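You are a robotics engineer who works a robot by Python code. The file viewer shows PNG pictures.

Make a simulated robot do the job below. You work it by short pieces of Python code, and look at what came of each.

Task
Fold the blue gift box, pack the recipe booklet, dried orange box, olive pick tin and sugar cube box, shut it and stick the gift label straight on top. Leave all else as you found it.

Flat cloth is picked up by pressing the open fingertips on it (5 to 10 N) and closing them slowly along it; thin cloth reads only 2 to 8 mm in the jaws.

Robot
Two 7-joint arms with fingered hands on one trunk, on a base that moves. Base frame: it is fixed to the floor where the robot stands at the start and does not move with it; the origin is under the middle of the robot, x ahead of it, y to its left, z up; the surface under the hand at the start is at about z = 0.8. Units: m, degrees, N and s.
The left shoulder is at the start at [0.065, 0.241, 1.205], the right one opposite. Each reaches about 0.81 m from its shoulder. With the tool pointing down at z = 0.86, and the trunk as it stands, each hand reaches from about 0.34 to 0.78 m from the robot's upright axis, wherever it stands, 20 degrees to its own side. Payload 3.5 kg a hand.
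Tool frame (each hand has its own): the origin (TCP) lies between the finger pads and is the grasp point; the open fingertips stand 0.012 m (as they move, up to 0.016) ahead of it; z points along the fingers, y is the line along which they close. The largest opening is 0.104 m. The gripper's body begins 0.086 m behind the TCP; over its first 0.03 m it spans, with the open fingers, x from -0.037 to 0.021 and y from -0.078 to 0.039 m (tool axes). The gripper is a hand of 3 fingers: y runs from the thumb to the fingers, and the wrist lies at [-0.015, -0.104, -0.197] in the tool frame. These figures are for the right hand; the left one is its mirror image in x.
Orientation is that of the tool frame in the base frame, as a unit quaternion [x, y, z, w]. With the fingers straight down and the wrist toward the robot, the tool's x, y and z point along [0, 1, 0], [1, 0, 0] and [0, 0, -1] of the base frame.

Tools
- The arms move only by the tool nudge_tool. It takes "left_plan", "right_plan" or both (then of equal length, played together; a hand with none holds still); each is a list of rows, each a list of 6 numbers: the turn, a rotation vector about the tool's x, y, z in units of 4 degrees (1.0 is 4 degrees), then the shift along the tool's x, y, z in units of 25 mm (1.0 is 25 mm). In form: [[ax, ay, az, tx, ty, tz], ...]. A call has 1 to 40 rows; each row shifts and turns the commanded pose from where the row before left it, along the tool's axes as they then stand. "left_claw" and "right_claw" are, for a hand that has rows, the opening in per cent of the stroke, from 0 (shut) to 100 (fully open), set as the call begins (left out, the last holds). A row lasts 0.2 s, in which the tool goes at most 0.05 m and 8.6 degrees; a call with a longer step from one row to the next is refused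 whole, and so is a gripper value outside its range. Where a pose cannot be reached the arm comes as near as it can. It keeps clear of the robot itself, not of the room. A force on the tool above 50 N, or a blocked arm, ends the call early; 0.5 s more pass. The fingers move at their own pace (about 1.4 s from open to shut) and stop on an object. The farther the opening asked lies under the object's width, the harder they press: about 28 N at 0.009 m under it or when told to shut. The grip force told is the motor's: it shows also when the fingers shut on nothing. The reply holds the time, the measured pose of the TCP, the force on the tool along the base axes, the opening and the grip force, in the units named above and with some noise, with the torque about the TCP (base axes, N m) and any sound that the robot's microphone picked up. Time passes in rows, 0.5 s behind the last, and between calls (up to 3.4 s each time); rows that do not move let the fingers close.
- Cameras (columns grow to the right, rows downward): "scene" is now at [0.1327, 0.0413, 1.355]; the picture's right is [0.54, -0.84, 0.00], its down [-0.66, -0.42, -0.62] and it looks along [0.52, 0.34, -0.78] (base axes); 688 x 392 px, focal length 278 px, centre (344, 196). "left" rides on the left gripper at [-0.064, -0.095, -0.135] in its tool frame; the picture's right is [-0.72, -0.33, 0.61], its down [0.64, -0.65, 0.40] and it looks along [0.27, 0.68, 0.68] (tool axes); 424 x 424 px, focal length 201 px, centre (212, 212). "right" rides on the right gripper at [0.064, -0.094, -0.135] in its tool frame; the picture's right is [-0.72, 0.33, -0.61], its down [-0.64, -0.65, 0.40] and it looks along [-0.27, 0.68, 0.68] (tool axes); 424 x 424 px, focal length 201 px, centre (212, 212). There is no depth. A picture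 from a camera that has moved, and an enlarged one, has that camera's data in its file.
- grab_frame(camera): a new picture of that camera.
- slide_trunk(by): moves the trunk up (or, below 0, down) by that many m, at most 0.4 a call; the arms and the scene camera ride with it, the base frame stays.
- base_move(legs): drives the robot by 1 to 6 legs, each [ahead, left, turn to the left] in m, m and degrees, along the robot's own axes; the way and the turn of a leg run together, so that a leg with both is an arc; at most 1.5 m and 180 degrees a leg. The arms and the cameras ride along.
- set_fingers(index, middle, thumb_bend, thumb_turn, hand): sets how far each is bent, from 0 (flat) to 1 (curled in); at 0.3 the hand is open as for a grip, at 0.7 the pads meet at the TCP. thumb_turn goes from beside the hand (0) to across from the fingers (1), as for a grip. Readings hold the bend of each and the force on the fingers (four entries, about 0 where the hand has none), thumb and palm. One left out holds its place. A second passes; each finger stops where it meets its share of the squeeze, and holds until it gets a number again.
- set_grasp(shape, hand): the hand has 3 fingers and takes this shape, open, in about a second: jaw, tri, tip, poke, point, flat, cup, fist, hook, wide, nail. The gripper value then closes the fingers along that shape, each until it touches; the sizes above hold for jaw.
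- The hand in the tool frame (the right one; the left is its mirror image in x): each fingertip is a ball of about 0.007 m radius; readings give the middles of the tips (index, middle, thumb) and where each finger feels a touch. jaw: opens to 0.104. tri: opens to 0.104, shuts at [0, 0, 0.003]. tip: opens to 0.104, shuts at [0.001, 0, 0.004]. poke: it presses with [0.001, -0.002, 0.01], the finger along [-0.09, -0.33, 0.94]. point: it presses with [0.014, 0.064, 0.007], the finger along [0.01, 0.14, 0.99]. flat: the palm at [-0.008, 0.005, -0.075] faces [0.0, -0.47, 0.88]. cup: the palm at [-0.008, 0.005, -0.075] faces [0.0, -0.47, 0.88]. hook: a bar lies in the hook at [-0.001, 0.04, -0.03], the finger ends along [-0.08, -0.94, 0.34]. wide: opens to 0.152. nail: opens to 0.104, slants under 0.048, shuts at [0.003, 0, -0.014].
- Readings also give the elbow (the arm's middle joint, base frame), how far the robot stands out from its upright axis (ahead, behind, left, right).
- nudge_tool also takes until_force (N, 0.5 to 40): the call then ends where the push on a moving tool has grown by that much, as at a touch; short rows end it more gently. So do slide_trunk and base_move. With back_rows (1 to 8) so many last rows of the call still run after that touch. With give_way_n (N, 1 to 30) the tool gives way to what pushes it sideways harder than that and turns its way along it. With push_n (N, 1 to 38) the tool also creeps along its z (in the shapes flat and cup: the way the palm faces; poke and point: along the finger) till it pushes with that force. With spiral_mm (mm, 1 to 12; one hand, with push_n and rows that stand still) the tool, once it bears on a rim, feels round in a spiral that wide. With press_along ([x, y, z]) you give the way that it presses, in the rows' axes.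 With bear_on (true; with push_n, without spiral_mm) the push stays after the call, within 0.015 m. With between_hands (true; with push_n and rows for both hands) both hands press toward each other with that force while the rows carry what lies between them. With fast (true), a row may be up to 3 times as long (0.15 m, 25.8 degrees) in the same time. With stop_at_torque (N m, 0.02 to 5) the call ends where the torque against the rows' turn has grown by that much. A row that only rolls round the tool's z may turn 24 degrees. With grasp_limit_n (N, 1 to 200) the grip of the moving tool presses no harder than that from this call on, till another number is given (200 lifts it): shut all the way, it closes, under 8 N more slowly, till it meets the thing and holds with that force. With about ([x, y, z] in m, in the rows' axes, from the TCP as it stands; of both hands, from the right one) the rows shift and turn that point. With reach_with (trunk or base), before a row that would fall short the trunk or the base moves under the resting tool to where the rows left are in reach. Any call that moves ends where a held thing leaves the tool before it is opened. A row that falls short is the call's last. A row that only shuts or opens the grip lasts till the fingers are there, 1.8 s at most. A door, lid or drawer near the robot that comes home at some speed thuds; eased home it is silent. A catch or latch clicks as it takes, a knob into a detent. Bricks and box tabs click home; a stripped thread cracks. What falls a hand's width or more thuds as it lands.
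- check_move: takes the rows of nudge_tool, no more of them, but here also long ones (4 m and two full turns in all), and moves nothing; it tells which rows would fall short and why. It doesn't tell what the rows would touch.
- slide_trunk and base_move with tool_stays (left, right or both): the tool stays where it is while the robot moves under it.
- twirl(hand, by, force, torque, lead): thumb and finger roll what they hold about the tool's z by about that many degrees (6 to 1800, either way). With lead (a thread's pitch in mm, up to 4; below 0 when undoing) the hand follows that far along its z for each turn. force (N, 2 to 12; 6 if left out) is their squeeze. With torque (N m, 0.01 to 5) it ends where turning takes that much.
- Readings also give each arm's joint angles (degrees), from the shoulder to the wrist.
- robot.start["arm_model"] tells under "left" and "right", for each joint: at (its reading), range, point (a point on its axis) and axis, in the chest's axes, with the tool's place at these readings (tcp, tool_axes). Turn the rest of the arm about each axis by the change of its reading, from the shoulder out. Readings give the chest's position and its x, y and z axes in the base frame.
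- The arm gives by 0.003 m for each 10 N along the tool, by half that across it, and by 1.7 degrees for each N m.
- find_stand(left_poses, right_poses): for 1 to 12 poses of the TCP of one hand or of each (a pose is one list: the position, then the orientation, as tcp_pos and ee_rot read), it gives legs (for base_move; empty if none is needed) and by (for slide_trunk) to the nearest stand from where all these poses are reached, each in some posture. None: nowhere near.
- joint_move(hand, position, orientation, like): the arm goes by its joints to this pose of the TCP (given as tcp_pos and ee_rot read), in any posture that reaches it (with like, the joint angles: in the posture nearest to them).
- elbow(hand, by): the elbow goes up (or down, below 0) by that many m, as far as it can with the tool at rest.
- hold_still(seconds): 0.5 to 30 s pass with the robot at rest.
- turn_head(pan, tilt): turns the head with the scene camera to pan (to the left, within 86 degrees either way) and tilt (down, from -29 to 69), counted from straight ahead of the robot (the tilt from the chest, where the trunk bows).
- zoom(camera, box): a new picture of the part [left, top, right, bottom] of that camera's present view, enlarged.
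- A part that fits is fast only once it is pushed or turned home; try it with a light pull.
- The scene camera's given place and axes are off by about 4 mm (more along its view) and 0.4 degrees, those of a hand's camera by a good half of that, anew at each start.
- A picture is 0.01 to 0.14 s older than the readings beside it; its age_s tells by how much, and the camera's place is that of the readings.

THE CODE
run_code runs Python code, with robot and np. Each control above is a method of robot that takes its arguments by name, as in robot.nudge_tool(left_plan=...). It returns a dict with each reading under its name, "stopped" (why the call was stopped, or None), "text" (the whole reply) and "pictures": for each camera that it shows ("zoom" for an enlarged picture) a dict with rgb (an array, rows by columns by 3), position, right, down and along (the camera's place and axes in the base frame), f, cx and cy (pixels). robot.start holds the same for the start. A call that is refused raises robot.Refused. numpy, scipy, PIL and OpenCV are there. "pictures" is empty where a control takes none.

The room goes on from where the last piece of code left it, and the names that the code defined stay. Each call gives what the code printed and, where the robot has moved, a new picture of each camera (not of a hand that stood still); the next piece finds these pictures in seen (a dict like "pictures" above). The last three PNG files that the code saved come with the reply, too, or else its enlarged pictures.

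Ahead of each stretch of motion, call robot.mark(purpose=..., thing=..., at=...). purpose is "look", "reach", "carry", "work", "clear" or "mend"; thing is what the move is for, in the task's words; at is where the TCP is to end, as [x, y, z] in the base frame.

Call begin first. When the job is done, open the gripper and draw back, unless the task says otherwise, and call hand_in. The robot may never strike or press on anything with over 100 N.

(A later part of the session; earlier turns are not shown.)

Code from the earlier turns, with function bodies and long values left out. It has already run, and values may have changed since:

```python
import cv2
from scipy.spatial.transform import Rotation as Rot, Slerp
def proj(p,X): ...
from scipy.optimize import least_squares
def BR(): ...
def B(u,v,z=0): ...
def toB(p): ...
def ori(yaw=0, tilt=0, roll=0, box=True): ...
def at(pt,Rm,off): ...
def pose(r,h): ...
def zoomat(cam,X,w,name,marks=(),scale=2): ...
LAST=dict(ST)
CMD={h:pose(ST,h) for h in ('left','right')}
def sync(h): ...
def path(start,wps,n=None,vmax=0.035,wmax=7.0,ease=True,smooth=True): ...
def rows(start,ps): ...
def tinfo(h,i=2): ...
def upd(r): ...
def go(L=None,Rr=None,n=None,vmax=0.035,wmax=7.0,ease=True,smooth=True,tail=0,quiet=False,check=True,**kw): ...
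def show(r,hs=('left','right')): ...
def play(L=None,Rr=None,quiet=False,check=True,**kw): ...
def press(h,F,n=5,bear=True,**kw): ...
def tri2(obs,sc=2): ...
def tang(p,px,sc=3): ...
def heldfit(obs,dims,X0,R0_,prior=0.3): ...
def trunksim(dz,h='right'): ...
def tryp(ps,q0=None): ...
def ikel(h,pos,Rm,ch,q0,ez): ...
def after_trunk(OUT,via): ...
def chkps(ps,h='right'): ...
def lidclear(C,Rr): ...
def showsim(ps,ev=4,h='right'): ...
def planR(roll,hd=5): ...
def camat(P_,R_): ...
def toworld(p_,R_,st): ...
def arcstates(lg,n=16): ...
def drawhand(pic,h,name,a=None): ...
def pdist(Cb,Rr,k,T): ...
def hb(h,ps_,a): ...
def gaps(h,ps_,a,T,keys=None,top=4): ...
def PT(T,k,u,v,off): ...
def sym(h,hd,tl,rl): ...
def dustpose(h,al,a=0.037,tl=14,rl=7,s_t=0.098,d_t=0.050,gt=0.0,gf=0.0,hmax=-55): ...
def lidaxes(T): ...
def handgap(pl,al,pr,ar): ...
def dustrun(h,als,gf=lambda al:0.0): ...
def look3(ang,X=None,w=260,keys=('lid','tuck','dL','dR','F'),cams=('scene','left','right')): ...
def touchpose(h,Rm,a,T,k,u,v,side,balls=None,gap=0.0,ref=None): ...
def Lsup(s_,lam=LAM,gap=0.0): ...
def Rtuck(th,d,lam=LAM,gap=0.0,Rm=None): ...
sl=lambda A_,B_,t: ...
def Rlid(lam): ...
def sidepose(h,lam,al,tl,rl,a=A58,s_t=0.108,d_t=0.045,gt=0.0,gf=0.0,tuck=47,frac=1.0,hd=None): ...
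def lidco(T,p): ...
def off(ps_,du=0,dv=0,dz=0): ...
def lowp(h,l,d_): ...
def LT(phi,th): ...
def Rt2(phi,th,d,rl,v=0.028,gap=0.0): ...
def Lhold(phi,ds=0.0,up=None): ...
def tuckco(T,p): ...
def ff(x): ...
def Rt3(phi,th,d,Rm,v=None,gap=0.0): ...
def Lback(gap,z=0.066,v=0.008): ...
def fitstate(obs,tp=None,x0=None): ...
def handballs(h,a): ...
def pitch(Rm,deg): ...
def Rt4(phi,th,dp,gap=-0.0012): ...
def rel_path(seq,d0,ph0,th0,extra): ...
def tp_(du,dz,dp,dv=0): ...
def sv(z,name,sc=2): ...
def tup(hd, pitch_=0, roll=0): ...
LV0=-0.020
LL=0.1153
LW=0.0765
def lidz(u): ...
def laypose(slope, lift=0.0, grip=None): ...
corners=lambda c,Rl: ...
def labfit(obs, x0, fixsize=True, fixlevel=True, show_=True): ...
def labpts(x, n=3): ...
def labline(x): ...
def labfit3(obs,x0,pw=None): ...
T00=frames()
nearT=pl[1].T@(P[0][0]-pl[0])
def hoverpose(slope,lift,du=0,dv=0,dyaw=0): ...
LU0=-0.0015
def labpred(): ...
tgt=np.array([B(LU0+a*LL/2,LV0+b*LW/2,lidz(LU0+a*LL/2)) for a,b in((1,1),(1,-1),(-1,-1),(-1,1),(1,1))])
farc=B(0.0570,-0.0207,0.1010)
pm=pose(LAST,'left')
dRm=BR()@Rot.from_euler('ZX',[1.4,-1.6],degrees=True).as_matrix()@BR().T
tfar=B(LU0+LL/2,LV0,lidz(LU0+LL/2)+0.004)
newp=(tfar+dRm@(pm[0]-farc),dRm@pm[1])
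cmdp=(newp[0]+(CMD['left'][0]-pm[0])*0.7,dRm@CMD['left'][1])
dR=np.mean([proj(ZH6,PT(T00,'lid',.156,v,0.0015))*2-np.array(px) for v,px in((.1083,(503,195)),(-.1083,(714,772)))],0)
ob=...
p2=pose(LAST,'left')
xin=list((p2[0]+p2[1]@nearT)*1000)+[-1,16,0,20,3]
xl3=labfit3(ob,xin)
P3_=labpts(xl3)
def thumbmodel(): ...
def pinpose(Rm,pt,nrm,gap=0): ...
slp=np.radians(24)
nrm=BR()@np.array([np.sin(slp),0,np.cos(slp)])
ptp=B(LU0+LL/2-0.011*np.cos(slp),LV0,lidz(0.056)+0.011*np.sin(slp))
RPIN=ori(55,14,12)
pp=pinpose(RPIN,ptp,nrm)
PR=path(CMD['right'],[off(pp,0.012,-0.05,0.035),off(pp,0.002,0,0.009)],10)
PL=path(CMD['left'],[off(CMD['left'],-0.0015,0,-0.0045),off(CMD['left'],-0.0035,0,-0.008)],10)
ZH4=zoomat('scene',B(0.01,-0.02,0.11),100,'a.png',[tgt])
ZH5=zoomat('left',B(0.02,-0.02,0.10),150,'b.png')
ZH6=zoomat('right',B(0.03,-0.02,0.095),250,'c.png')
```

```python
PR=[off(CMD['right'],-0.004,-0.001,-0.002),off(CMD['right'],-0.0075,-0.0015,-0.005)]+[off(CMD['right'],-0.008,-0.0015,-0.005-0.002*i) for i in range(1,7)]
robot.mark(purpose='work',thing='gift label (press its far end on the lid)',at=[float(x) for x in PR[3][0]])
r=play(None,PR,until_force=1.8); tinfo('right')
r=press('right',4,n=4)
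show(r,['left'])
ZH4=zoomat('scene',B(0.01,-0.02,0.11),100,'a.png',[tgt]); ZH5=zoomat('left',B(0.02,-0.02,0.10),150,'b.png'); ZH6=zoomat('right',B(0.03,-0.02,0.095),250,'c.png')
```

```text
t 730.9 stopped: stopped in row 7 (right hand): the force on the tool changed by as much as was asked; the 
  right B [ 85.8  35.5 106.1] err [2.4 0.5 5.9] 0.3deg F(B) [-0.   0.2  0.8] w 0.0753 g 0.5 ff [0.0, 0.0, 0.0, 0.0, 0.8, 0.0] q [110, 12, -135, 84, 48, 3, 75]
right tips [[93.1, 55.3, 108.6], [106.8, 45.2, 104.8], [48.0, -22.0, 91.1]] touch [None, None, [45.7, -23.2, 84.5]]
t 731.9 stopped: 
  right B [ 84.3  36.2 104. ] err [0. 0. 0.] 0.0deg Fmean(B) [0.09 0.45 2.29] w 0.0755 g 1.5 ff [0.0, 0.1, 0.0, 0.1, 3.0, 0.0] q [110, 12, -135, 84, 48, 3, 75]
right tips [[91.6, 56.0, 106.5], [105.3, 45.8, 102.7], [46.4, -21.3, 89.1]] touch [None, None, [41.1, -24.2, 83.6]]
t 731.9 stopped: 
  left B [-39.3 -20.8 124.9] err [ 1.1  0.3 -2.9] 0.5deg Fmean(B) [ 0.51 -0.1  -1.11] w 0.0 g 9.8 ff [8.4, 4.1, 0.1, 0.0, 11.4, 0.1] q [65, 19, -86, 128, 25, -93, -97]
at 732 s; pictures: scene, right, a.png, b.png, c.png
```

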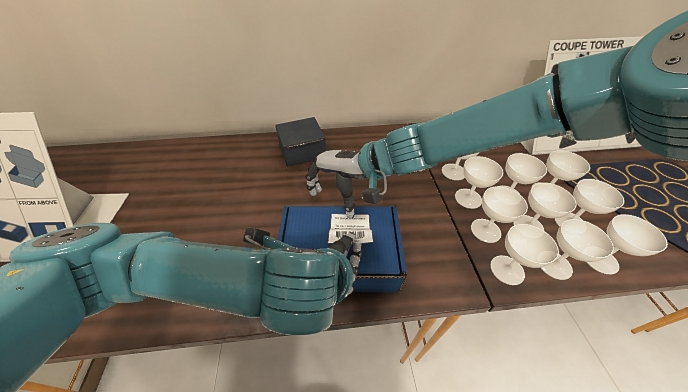

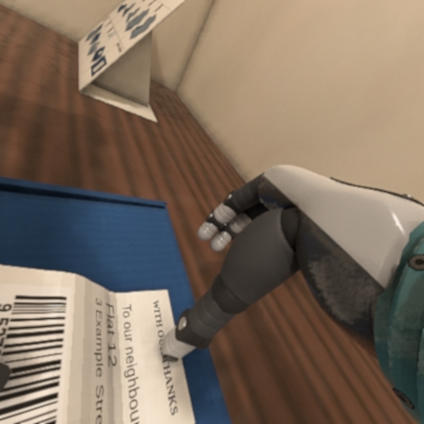

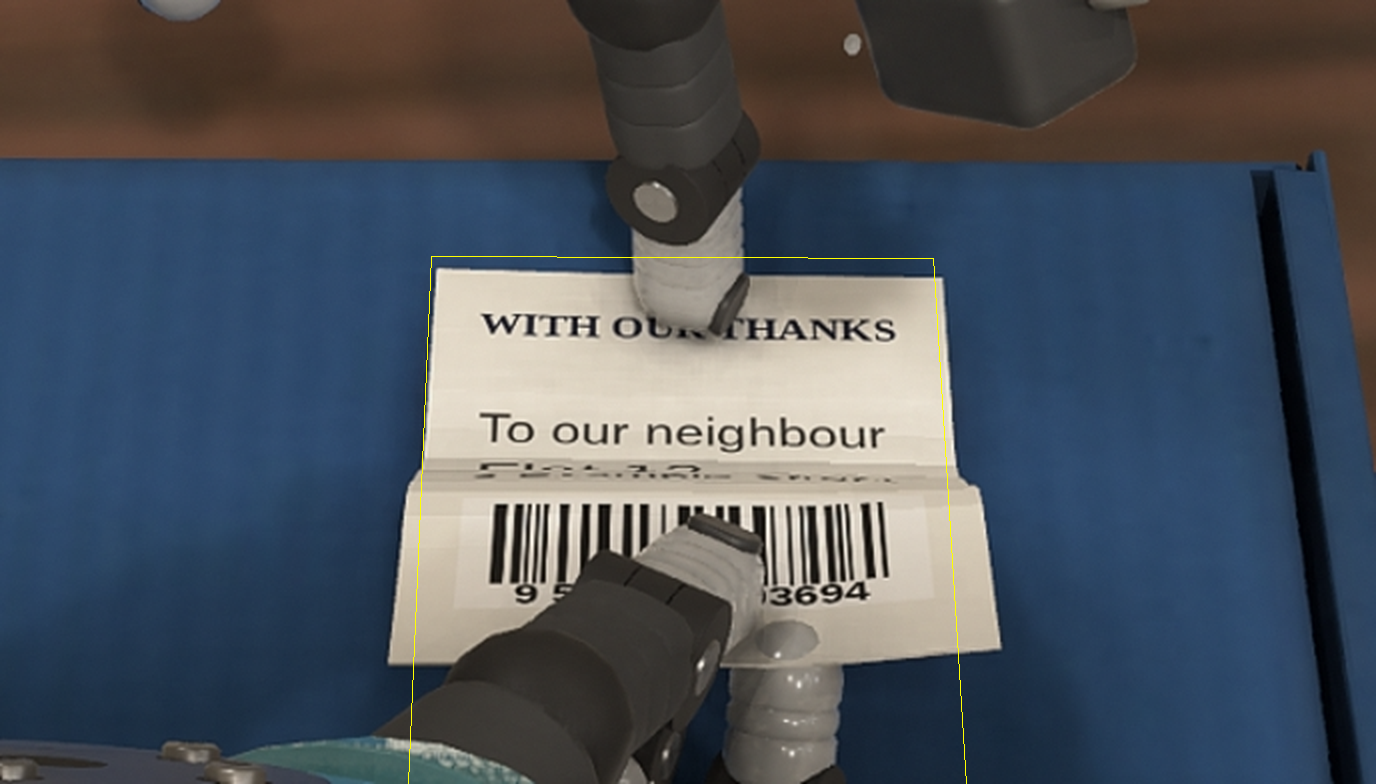

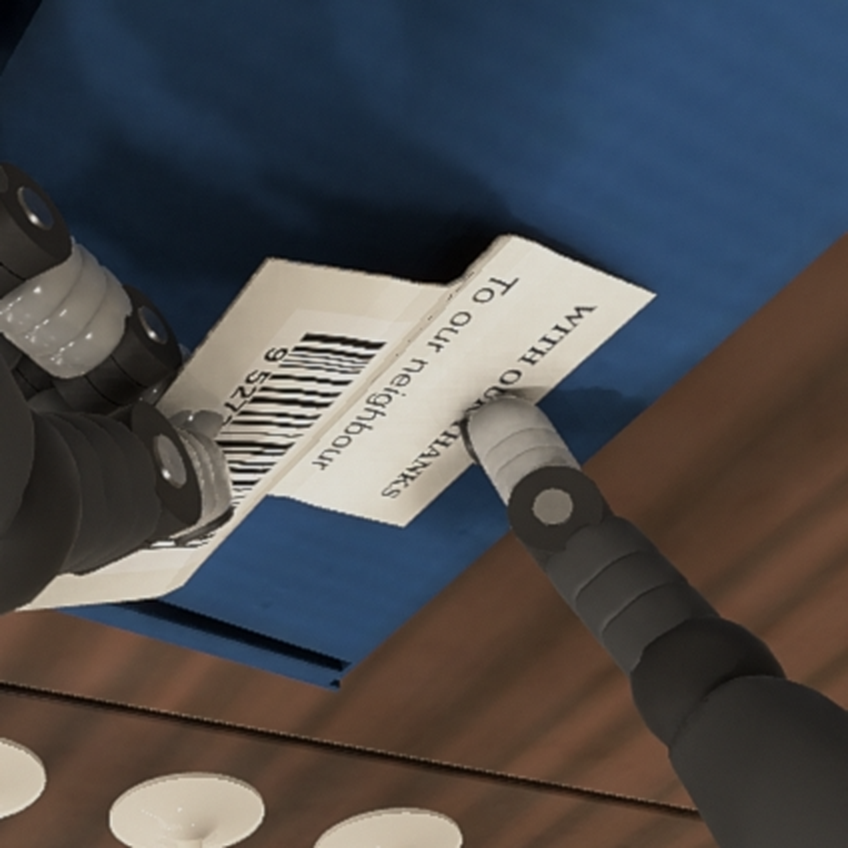

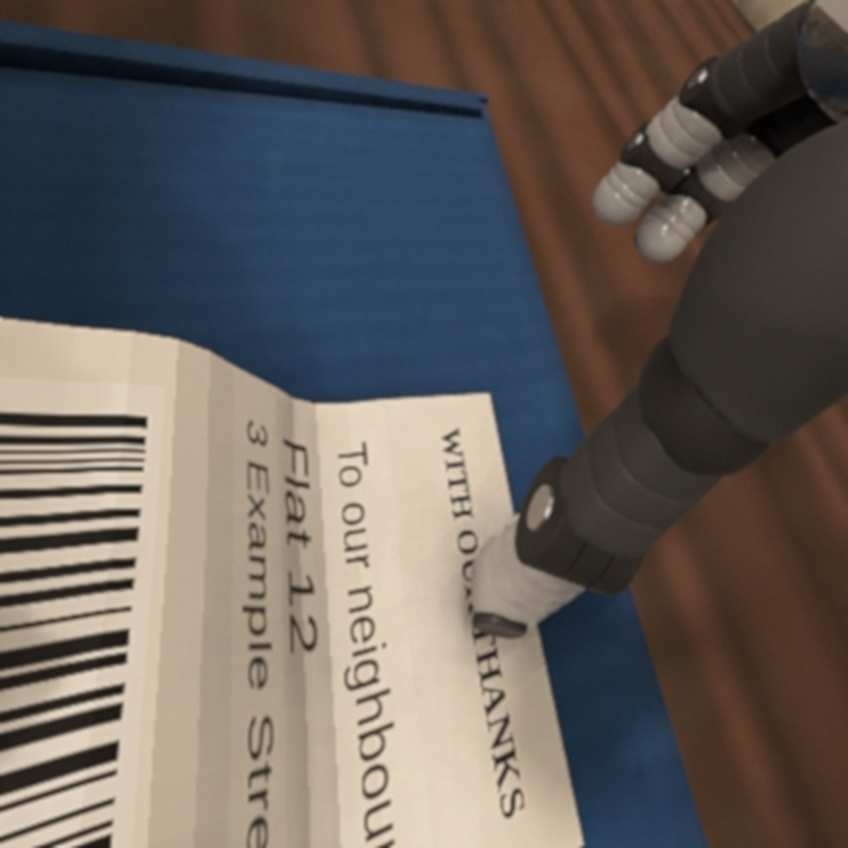

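```python
L0=CMD['left']; RLz=Rot.from_euler('z',-14,degrees=True).as_matrix()
Lw=[off(L0,-0.022,0.004,0.003),(off(L0,-0.042,0.022,0.008)[0],L0[1]),(off(L0,-0.05,0.085,0.03)[0],RLz@L0[1]),(off(L0,-0.03,0.17,0.06)[0],RLz@L0[1])]
PL=[off(L0,0,0,0.001),off(L0,0,0,0.002)]; PL+=path(PL[-1],Lw[:2],5,ease=False); PL+=path(PL[-1],Lw[2:],8)
print([gaps('left',off(a_,0.001,0,-0.003),0.018,T00,top=1)[0][0] for a_ in PL]); print(chkps(PL,'left')); showsim(PL,4,'left')
```

```text
[np.float64(3.4), np.float64(4.4), np.float64(9.8), np.float64(13.1), np.float64(14.5), np.float64(18.4), np.float64(23.4), np.float64(27.5), np.float64(34.5), np.float64(42.0), np.float64(49.3), np.float64(55.9), np.float64(61.6), np.float64(67.8), np.float64(73.1)]
left hand would fall short: row 9, 10, 11, 12, 13, 14, 15 (row 9: joint 4 at its end (1 is at the shoulder); short by 0.008 m and 2.0 degrees; the last pose is in reach with the trunk moved by 0.1 m; with reach_with the robot look
    [ 0.42 -0.13  0.93] [ 67  19 -88 129  27 -92 -94] [0.33 0.19 1.04] [ 0.27 -0.08  1.09] 0 10 fing
    [ 0.39 -0.13  0.93] [ 76  19 -97 134  29 -93 -83] [0.35 0.19 1.08] [ 0.24 -0.07  1.09] 0 27 fing
    [ 0.37 -0.08  0.95] [  85   29 -103  144   32  -85  -83] [0.34 0.24 1.12] [ 0.24 -0.02  1.1 ] 7 45 fing
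    [0.38 0.01 0.98] [  94   62 -100  144   58  -57 -122] [0.24 0.37 1.18] [0.3  0.1  1.14] 28 63 fing
    [0.39 0.04 0.99] [  95   70  -99  144   64  -54 -132] [0.2  0.4  1.18] [0.3  0.14 1.15] 22 89 fing
worst (np.float64(0.01), 'fing', 0)
at 732 s; pictures: scene
```

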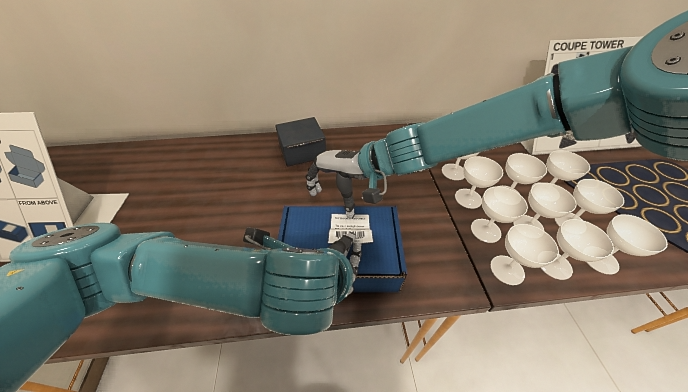

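```python
RE=ori(-85,0,25)
Lw=[off(L0,-0.022,0.003,0.003),off(L0,-0.040,0.012,0.007),(B(-0.055,0.06,0.150),sl(L0[1],RE,0.25)),(B(-0.01,0.14,0.165),sl(L0[1],RE,0.5)),(B(0.03,0.22,0.175),sl(L0[1],RE,0.7))]
PL=[off(L0,0,0,0.0015),off(L0,0,0,0.003)]; PL+=path(PL[-1],Lw[:2],5,ease=False); PL+=path(PL[-1],Lw[2:],13)
print([float(gaps('left',off(a_,0.001,0,-0.003),0.018,T00,top=1)[0][0]) for a_ in PL],min(handgap(a_,0.018,CMD['right'],0) for a_ in PL)); print(chkps(PL,'left')); showsim(PL,3,'left')
```

```text
[3.9, 5.3, 9.2, 13.6, 13.5, 16.5, 21.7, 23.1, 26.1, 30.1, 34.7, 40.0, 45.1, 48.6, 50.4, 56.0, 67.4, 82.0, 96.3, 104.6] 0.03823819663778669
every row is in reach
    [ 0.42 -0.13  0.93] [ 67  19 -88 129  27 -93 -94] [0.33 0.19 1.05] [ 0.27 -0.08  1.09] 0 11 fing
    [ 0.4  -0.13  0.93] [ 74  19 -94 132  29 -92 -86] [0.34 0.19 1.07] [ 0.26 -0.08  1.09] 0 18 fing
    [ 0.38 -0.12  0.93] [  80   18 -101  137   30  -93  -77] [0.35 0.19 1.1 ] [ 0.23 -0.07  1.09] 0 39 fing
    [ 0.39 -0.08  0.94] [ 83  27 -98 140  36 -86 -68] [0.34 0.23 1.12] [ 0.26 -0.03  1.11] 0 41 fing
    [ 0.42 -0.03  0.95] [ 83  42 -90 140  46 -75 -62] [0.31 0.3  1.13] [0.3  0.02 1.13] 0 50 fing
    [0.45 0.03 0.97] [ 83  56 -82 134  61 -63 -64] [0.26 0.35 1.15] [0.35 0.09 1.15] 0 70 fing
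    [0.49 0.09 0.97] [ 81  66 -77 123  80 -55 -70] [0.22 0.38 1.16] [0.4  0.17 1.16] 0 108 fing
    [0.5  0.11 0.98] [ 81  67 -76 121  83 -55 -72] [0.22 0.39 1.16] [0.4  0.18 1.17] 0 116 fing
worst (np.float64(0.011), 'fing', 0)
at 732 s; pictures: scene
```

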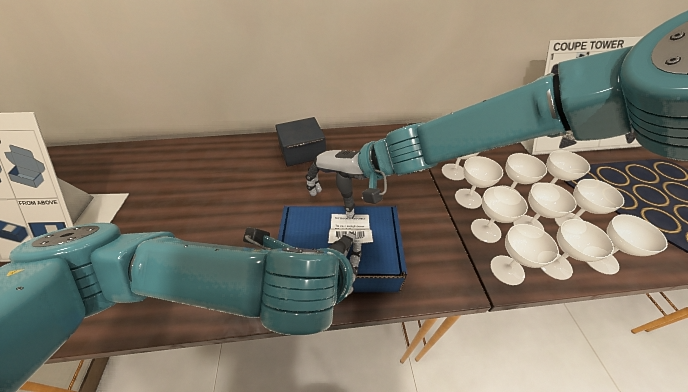

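```python
robot.mark(purpose='clear',thing='gift label',at=[float(x) for x in PL[-1][0]])
r=play(PL[:7],None,left_claw=18); show(r,['right']); tinfo('left'); tinfo('right')
ZH4=zoomat('scene',B(0.0,-0.02,0.09),110,'a.png',[tgt]); ZH5=zoomat('left',B(0.0,-0.02,0.085),200,'b.png'); ZH6=zoomat('right',B(0.0,-0.02,0.085),424,'c.png')
```

```text
t 733.8 stopped: 
  left B [-78.1  -9.  130.8] err [ 2.4  0.  -4. ] 0.5deg F(B) [-1.09 -0.32 -1.1 ] w 0.0219 g 0.0 ff [1.0, 0.0, 0.0, 0.1, 0.0, 0.0] q [63, 19, -88, 137, 22, -100, -93]
t 733.8 stopped: 
  right B [ 85.9  36.3 103. ] err [ 1.6  0.1 -1. ] 0.3deg F(B) [-0.01  0.7   4.3 ] w 0.0758 g 2.0 ff [0.0, 0.1, 0.1, 0.0, 4.4, 0.0] q [109, 12, -135, 84, 48, 3, 75]
left tips [[-79.1, -4.7, 110.2], [-82.8, -21.1, 115.5], [-70.2, -10.0, 146.8]] touch [[-76.6, -1.6, 114.3], None, None]
right tips [[93.2, 56.1, 105.5], [106.9, 45.9, 101.7], [47.6, -20.7, 88.1]] touch [None, None, [47.6, -26.9, 81.7]]
at 734 s; pictures: scene, left, a.png, b.png, c.png
```

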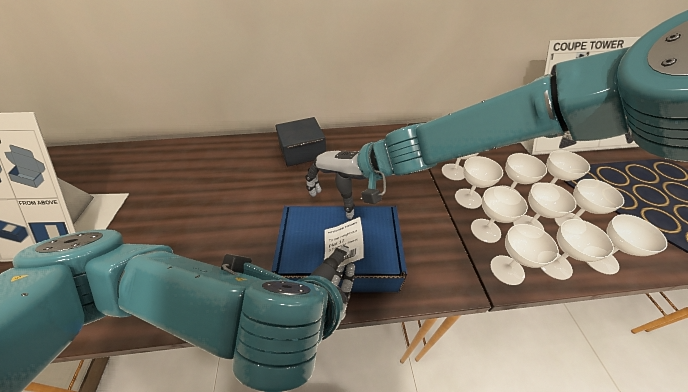

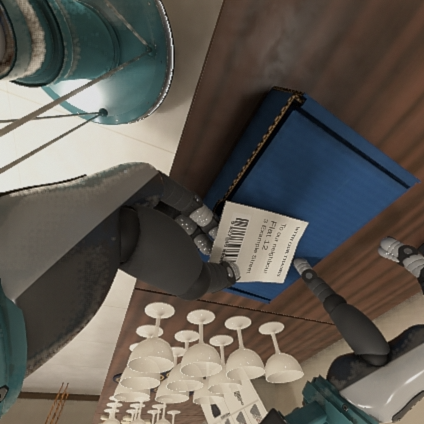

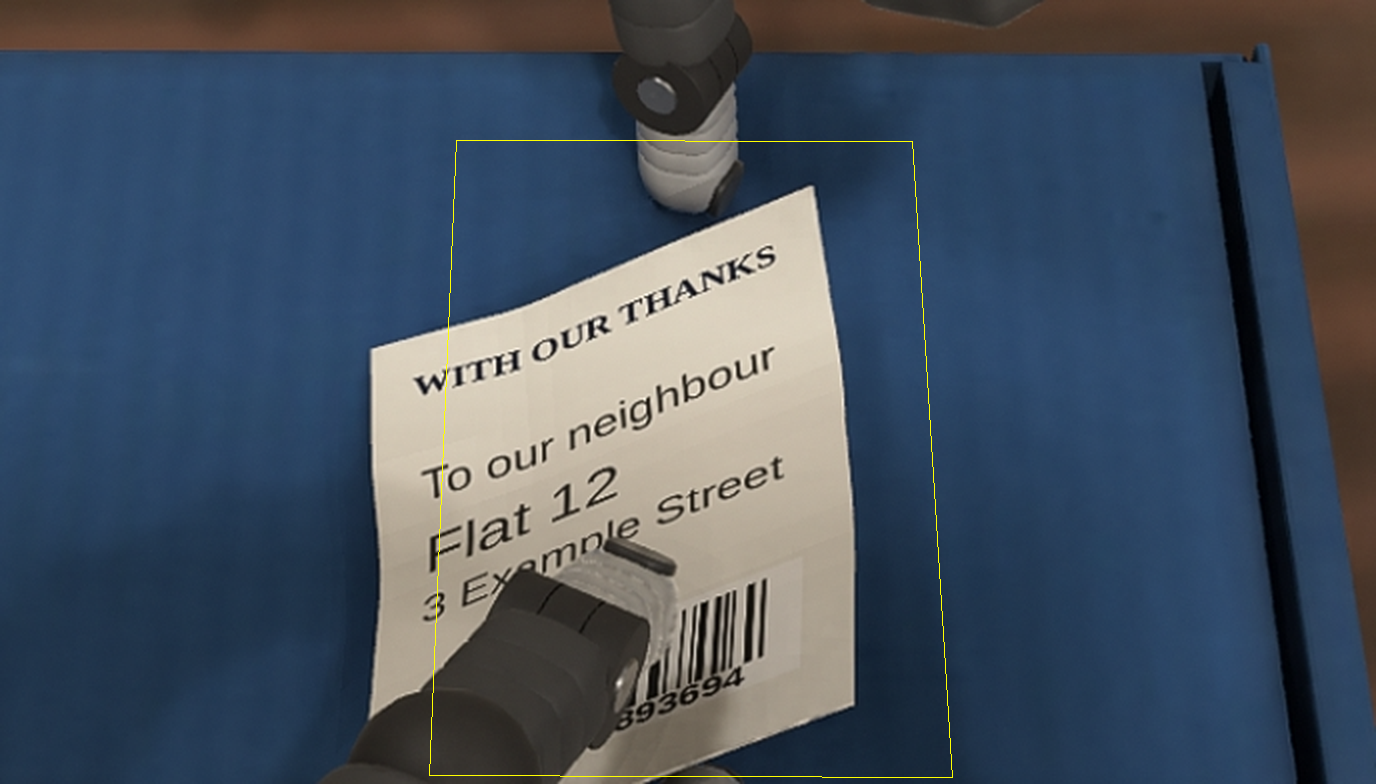

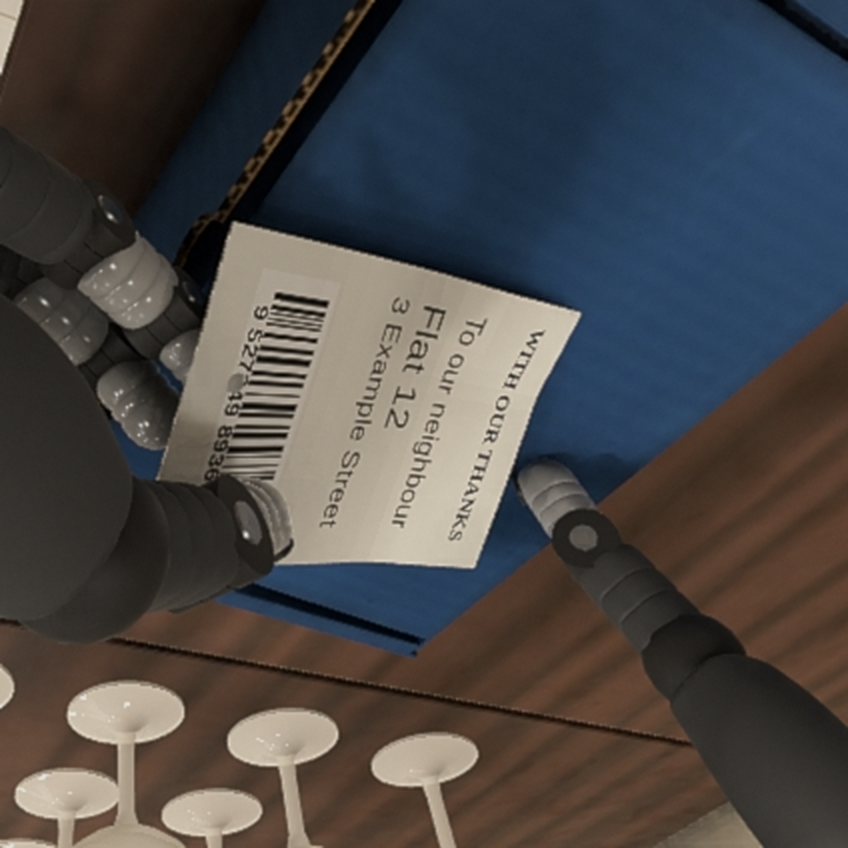

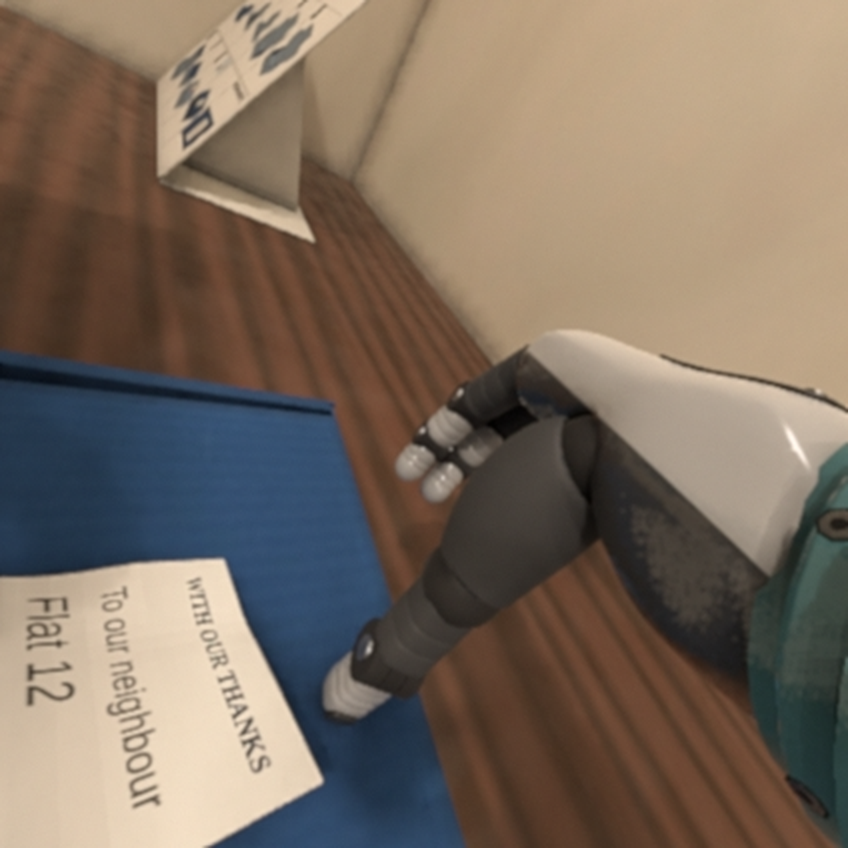

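```python
print(r['text'][:1500])
ZA=zoomat('left',B(-0.03,-0.015,0.10),150,'a.png'); ZBb=zoomat('scene',B(-0.03,-0.01,0.10),110,'b.png'); ZC=zoomat('right',B(0.0,-0.02,0.085),200,'c.png')
for nm,o in (('farL',[(ZH4,(371,349)),(ZH5,(580,313)),(ZH6,(224,558))]),('farR',[(ZH4,(812,186)),(ZH5,(475,568)),(ZH6,(323,783))])):
    X,res=tri2(o); X2,res2=tri2(o[:2]); print(nm,np.round(toB(X)*1000,1),res,np.round(toB(X2)*1000,1))
```

```text
time_s: 733.8
left_tcp_pos: [0.3833, -0.1209, 0.9308]
left_ee_rot: [-0.493, 0.633, -0.512, 0.308]
left_ft_force: [-1.1, -0.3, -1.1]
left_torque: [0.03, -0.01, -0.02]
left_gripper_width: 0.0219
left_gripper_force: 0.0
left_shape: jaw
left_bend: [0.6, 0.63, 0.62, 1.0]
left_finger forces: [1.0, 0.0, 0.0, 0.1, 0.0, 0.0]
left_fingertips: [[-0.0061, 0.0198, 0.0036], [0.0111, 0.0162, 0.0041], [0.0004, -0.0176, 0.0028]]
left_touch: [[-0.0093, 0.0151, 0.0036], -, -]
left_joint angles: [63.1, 19.4, -88.0, 136.6, 22.4, -99.8, -92.8]
left_elbow: [0.3194, 0.1928, 1.0232]
right_tcp_pos: [0.5481, -0.0787, 0.903]
right_ee_rot: [0.321, 0.934, 0.147, -0.061]
right_ft_force: [0.0, 0.7, 4.3]
right_still pressing with: 4
right_torque: [-0.28, 0.21, -0.02]
right_gripper_width: 0.0758
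right_gripper_force: 2.0
right_shape: fingers
right_bend: [0.61, 0.6, 0.13, 1.0]
right_finger forces: [0.0, 0.1, 0.1, 0.0, 4.4, 0.0]
right_fingertips: [[0.0059, 0.0201, 0.0036], [-0.0116, 0.0197, 0.0037], [-0.0049, -0.0701, -0.0027]]
right_touch: [-, -, [-0.0097, -0.0763, 0.0014]]
right_joint angles: [109.4, 11.9, -134.9, 84.0, 48.0, 3.2, 75.1]
right_elbow: [0.3629, -0.4039, 1.2299]
left joints allow a turn about the tool's z of: [0.0, -180.0]
trunk travel left (down, up): [-0.289, 0.465]
robot x, y, heading: [0.0018, -0.1165, -0.8]
stands out: [0.599, 0.24, 0.377, 0.356]
chest position: [0.0499, -0.1176, 1.1957]
chest axes: [[0.9906, -0.0111, -0.1362], [0.0113, 0.9999, 0.0001], [0.1362, -0.0016, 0.9907]]
head pan, ti
farL [17.1 28.9 78.4] [[11.0, -6.3], [2.6, -4.5], [-2.8, -1.1]] [11.4 30.  84.8]
farR [ 26.8 -41.5 109.2] [[14.1, -6.9], [0.5, -2.3], [-5.3, -7.9]] [ 22.8 -39.  112.7]
at 734 s; pictures: a.png, b.png, c.png
```

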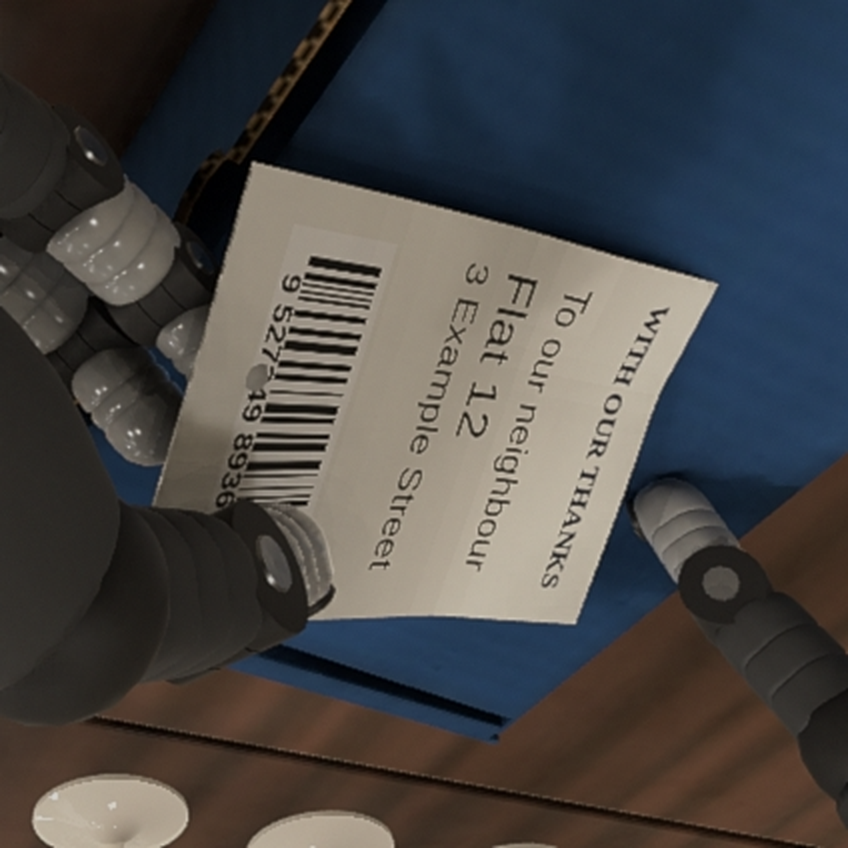

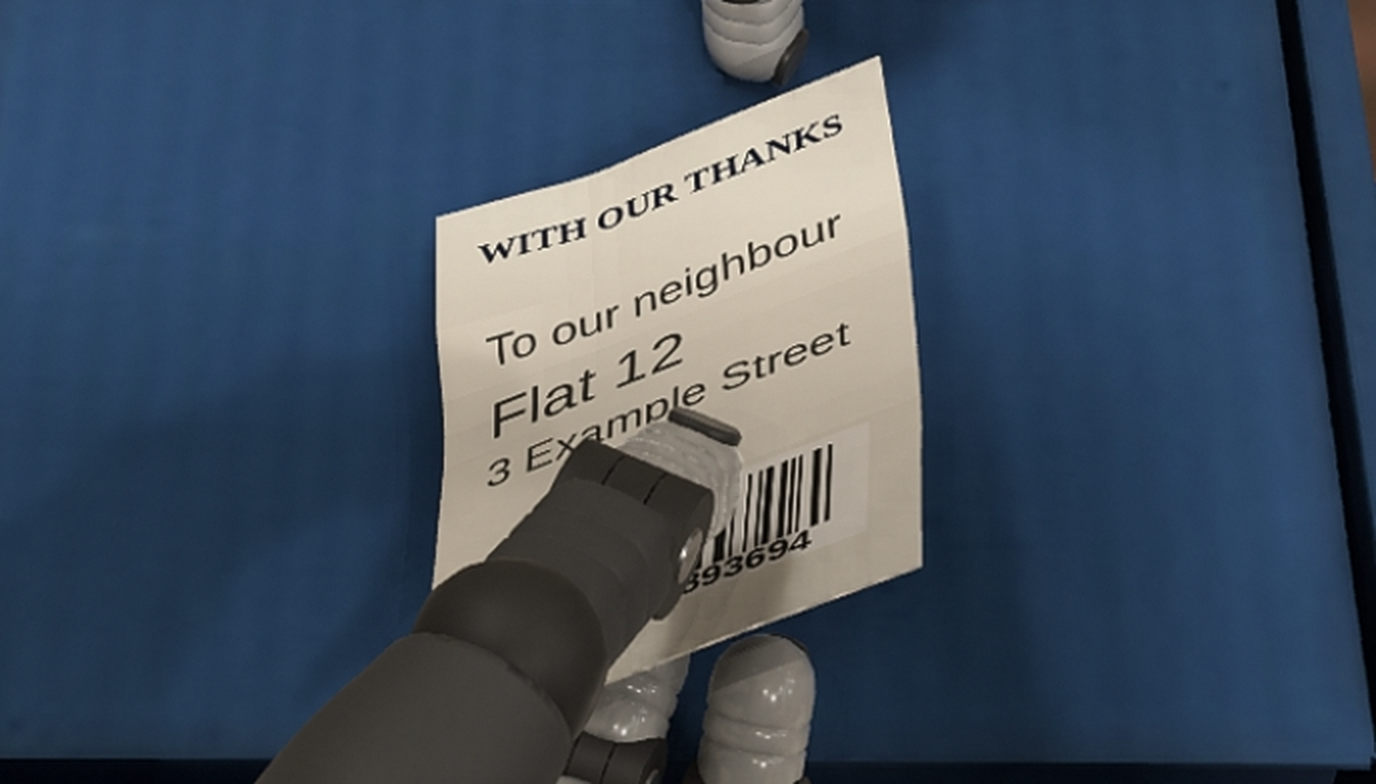

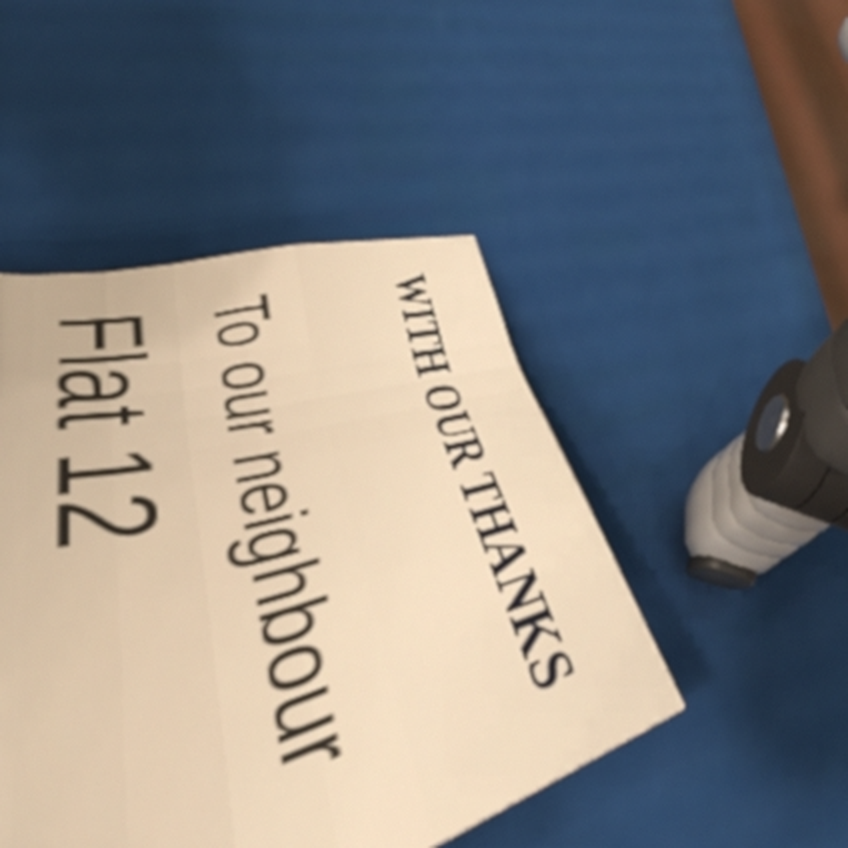

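```python
pl_=pose(LAST,'left'); touch=pl_[0]+pl_[1]@np.array(LAST['left_touch'][0]); tipsL=np.array(LAST['left_fingertips'])@pl_[1].T+pl_[0]
# label coordinates (a from near edge, b to the left) of printed marks, from the flat view on the dispenser
Hm=cv2.getPerspectiveTransform(np.float32([(412,192),(735,127),(877,417),(527,495)]),np.float32([(LL,LW/2),(LL,-LW/2),(0,-LW/2),(0,LW/2)])*1000)
def lab_ab(px): v=Hm@np.array([px[0],px[1],1.]); return v[:2]/v[2]/1000
marks={'barTL':(544,383),'barTR':(776,335),'barBR':(796,382),'barBL':(562,432),'3':(508,325),'t':(758,273),'F':(494,295),'T':(484,260),'r':(726,212),'W':(461,211),'S':(710,162)}
AB={k:lab_ab(v) for k,v in marks.items()}; AB.update(NL=np.array([0,LW/2]),NR=np.array([0,-LW/2]),FL=np.array([LL,LW/2]),FR=np.array([LL,-LW/2]))
print({k:np.round(v*1000,1).tolist() for k,v in AB.items()})
oo=[(ZA,'NL',(252,161)),(ZA,'barTL',(381,266)),(ZA,'barBL',(311,256)),(ZBb,'NR',(922,568)),(ZBb,'barTR',(831,444)),(ZBb,'barBR',(831,520))]
def fstrip(x):
    Rm=BR()@Rot.from_euler('ZYX',x[3:6],degrees=True).as_matrix(); c=B(*(np.array(x[:3])/1000))
    out=[proj(p,c+Rm@np.r_[AB[k],0])*2-np.array(px) for p,k,px in oo]
    return np.r_[np.concatenate(out),((touch-c)@Rm[:,2])*1000*3]
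s_=least_squares(fstrip,[-85,-10,120,5,15,-25],loss='soft_l1',f_scale=3); print(np.round(s_.x,1),np.round(s_.fun))
Rm=BR()@Rot.from_euler('ZYX',s_.x[3:6],degrees=True).as_matrix(); c=B(*(s_.x[:3]/1000))
print('touch,tips in label',np.round((touch-c)@Rm*1000,1),np.round((tipsL-c)@Rm*1000,1))
for k,o in {'3':[(ZA,(477,275)),(ZBb,(499,471))],'t':[(ZA,(379,568)),(ZBb,(843,334))],'T':[(ZA,(575,299)),(ZBb,(497,351)),(ZC,(243,305))],'r':[(ZA,(474,566)),(ZBb,(834,226)),(ZC,(311,753))],'W':[(ZA,(655,316)),(ZBb,(490,252))],'FL':[(ZA,(718,285)),(ZBb,(436,216))],'FR':[(ZA,(577,624)),(ZBb,(880,56))]}.items():
    X,res=tri2(o); print(k,np.round(AB[k]*1000),np.round(toB(X)*1000,1),res)
```

```text
{'barTL': [35.8, 26.1], 'barTR': [35.1, -25.7], 'barBR': [17.6, -25.2], 'barBL': [18.0, 26.4], '3': [58.7, 28.8], 't': [58.4, -28.0], 'F': [70.5, 29.3], 'T': [84.1, 28.5], 'r': [83.3, -27.4], 'W': [104.2, 29.3], 'S': [103.6, -29.1], 'NL': [0.0, 38.2], 'NR': [0.0, -38.2], 'FL': [115.3, 38.2], 'FR': [115.3, -38.2]}
[-91.7  -5.2 133.3  -3.3  25.4 -27.5] [ -1.  -1.   2.   1.  -0.  -3.   0.  -2.   5.   1.  -0.   1. -22.]
touch,tips in label [21.5  8.9 -7.4] [[ 21.2   8.2 -13.1]
 [ 16.5  -8.1 -17.6]
 [ 13.8 -13.1  17.4]]
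3 [59. 29.] [-42.1  17.5  98.2] [[-0.8, -0.5], [-0.2, -1.0]]
t [ 58. -28.] [-34.2 -31.8 122.5] [[-0.7, -0.4], [-0.2, -0.9]]
T [84. 29.] [-13.7  17.4  87.1] [[3.8, -7.0], [12.6, -5.9], [-7.7, -3.8]]
r [ 83. -27.] [ -6.7 -33.6 110.8] [[1.9, -4.6], [12.9, -6.1], [-10.5, -12.9]]
W [104.  29.] [ 1.3 20.8 89.9] [[0.8, 0.1], [0.4, 0.9]]
FL [115.  38.] [11.6 30.  84.9] [[0.3, -0.1], [0.1, 0.3]]
FR [115. -38.] [ 23.2 -39.4 112.2] [[-1.5, -0.6], [-0.8, -1.7]]
at 734 s; pictures: none, as the robot has not moved
```

```python
sync('right')
robot.mark(purpose='mend',thing='gift label (it clung to the finger: take it again)',at=[float(x) for x in CMD['left'][0]])
PR=path(CMD['right'],[off(CMD['right'],0.002,0,0.008),off(CMD['right'],0.022,0,0.024)],5,ease=False)
r=upd(robot.nudge_tool(right_plan=rows(CMD['right'],PR),left_plan=[[0.]*6]*5,left_claw=0,grasp_limit_n=5)); CMD['right']=PR[-1]; show(r); tinfo('left'); print(LAST['left_fingertips'])
ZH4=zoomat('scene',B(-0.02,-0.01,0.11),110,'a.png',[tgt]); ZH5=zoomat('left',B(-0.02,-0.015,0.105),170,'b.png'); ZH6=zoomat('right',B(0.0,-0.02,0.095),300,'c.png')
```

```text
t 735.8 stopped: 
  left B [-78.1  -9.1 130.7] err [ 2.4 -0.1 -4.1] 0.6deg F(B) [-0.59 -0.51  0.5 ] w 0.0053 g 3.0 ff [0.9, 0.6, 0.1, 0.1, 0.7, 0.0] q [63, 19, -88, 137, 22, -100, -93]
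  right B [108.5  36.3 125.2] err [ 0.6 -0.1 -1.8] 0.4deg F(B) [ 0.6   0.21 -0.1 ] w 0.0754 g 0.1 ff [0.0, 0.0, 0.1, 0.0, 0.1, 0.0] q [115, 7, -142, 79, 50, 11, 81]
left tips [[-77.8, -4.6, 116.2], [-81.1, -20.3, 127.9], [-75.3, -9.8, 135.2]] touch [[-75.3, -1.6, 120.2], [-77.7, -17.7, 130.9], [-78.3, -12.8, 129.4]]
[[-0.006, 0.0136, 0.0029], [0.0112, 0.0038, 0.0018], [0.0003, -0.0051, 0.0014]]
at 736 s; pictures: scene, right, left, a.png, b.png, c.png
```

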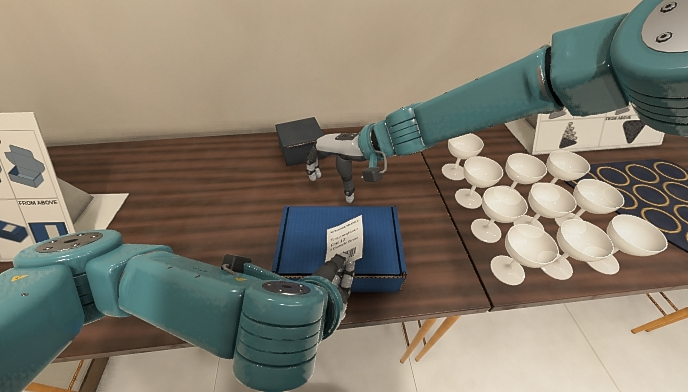

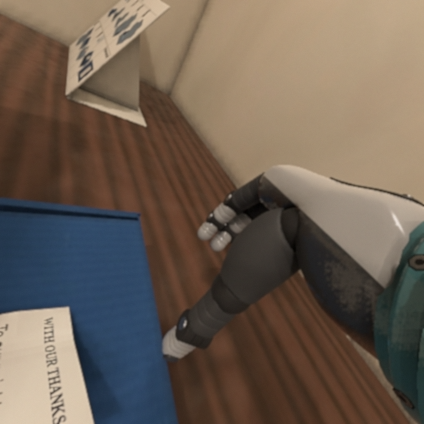

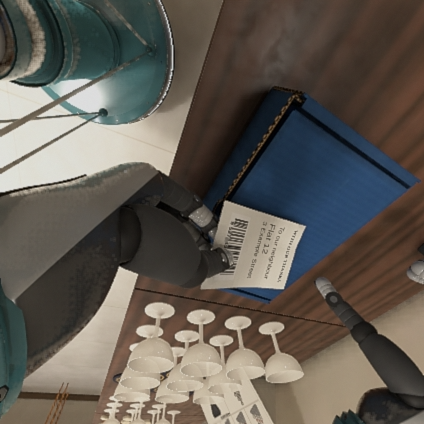

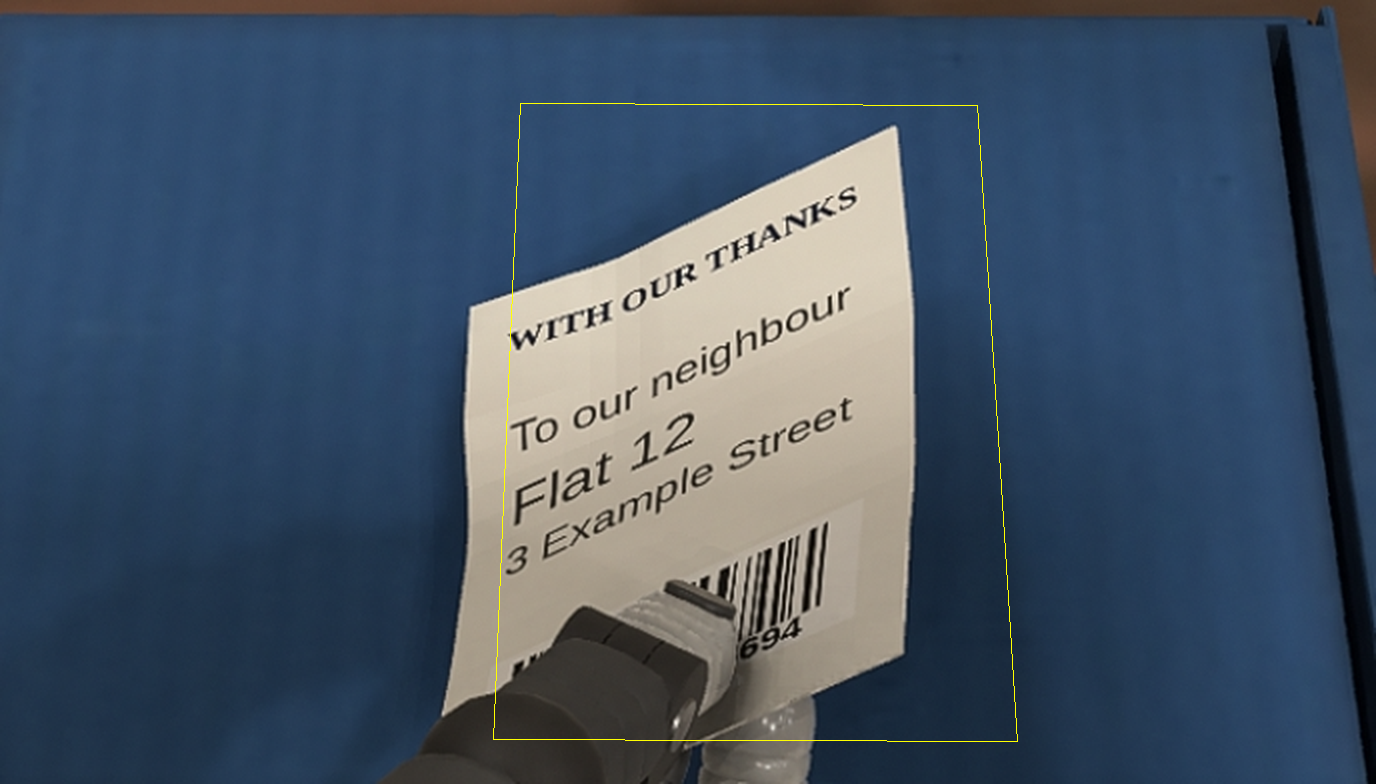

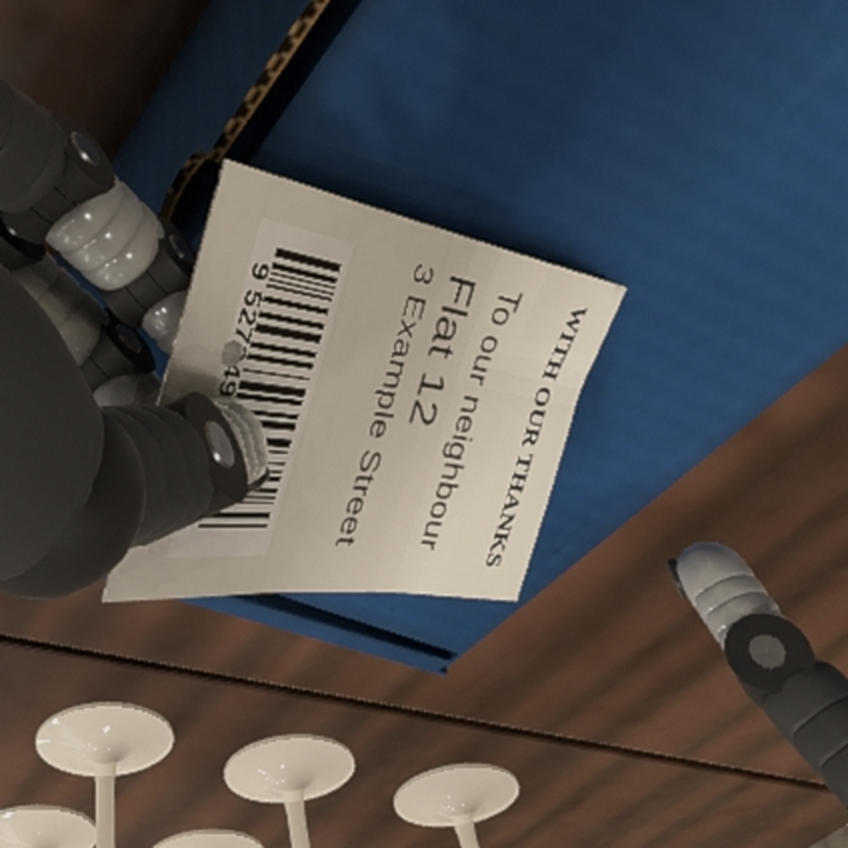

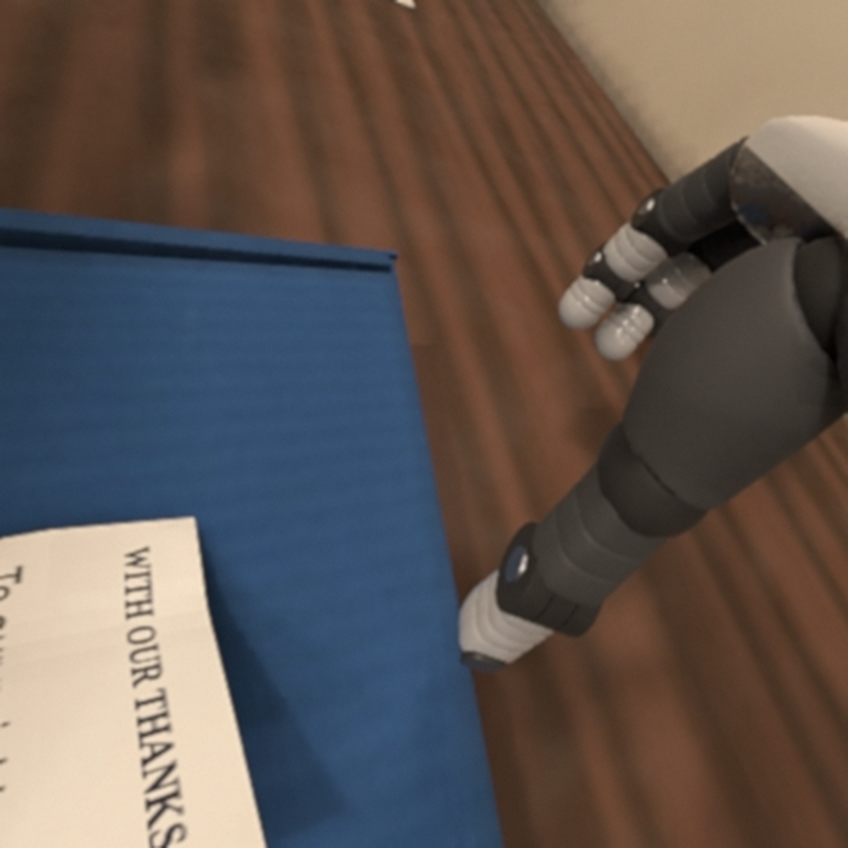

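```python
r=upd(robot.hold_still(seconds=1.0)); show(r,['left']); tinfo('left'); print(LAST['left_fingertips'],LAST['left_bend'])
ZH4=zoomat('scene',B(-0.02,-0.01,0.11),110,'a.png',[tgt]); ZH5=zoomat('left',B(-0.02,-0.015,0.105),170,'b.png')
```

```text
t 736.8 stopped: 
  left B [-78.   -9.  130.7] err [ 2.5  0.  -4.1] 0.6deg Fmean(B) [-0.11 -0.    0.02] w 0.0002 g 3.3 ff [0.9, 1.4, 0.1, 0.0, 2.2, 0.0] q [63, 19, -88, 137, 22, -100, -93]
left tips [[-76.6, -5.1, 116.6], [-78.5, -21.2, 127.9], [-75.2, -9.6, 135.2]] touch [[-75.0, -0.8, 121.4], [-77.3, -17.3, 132.3], [-76.3, -13.2, 129.3]]
[[-0.0057, 0.0129, 0.004], [0.0114, 0.003, 0.0044], [0.0003, -0.0051, 0.0014]] [0.65, 0.71, 0.7, 1.0]
at 737 s; pictures: scene, left, a.png, b.png
```

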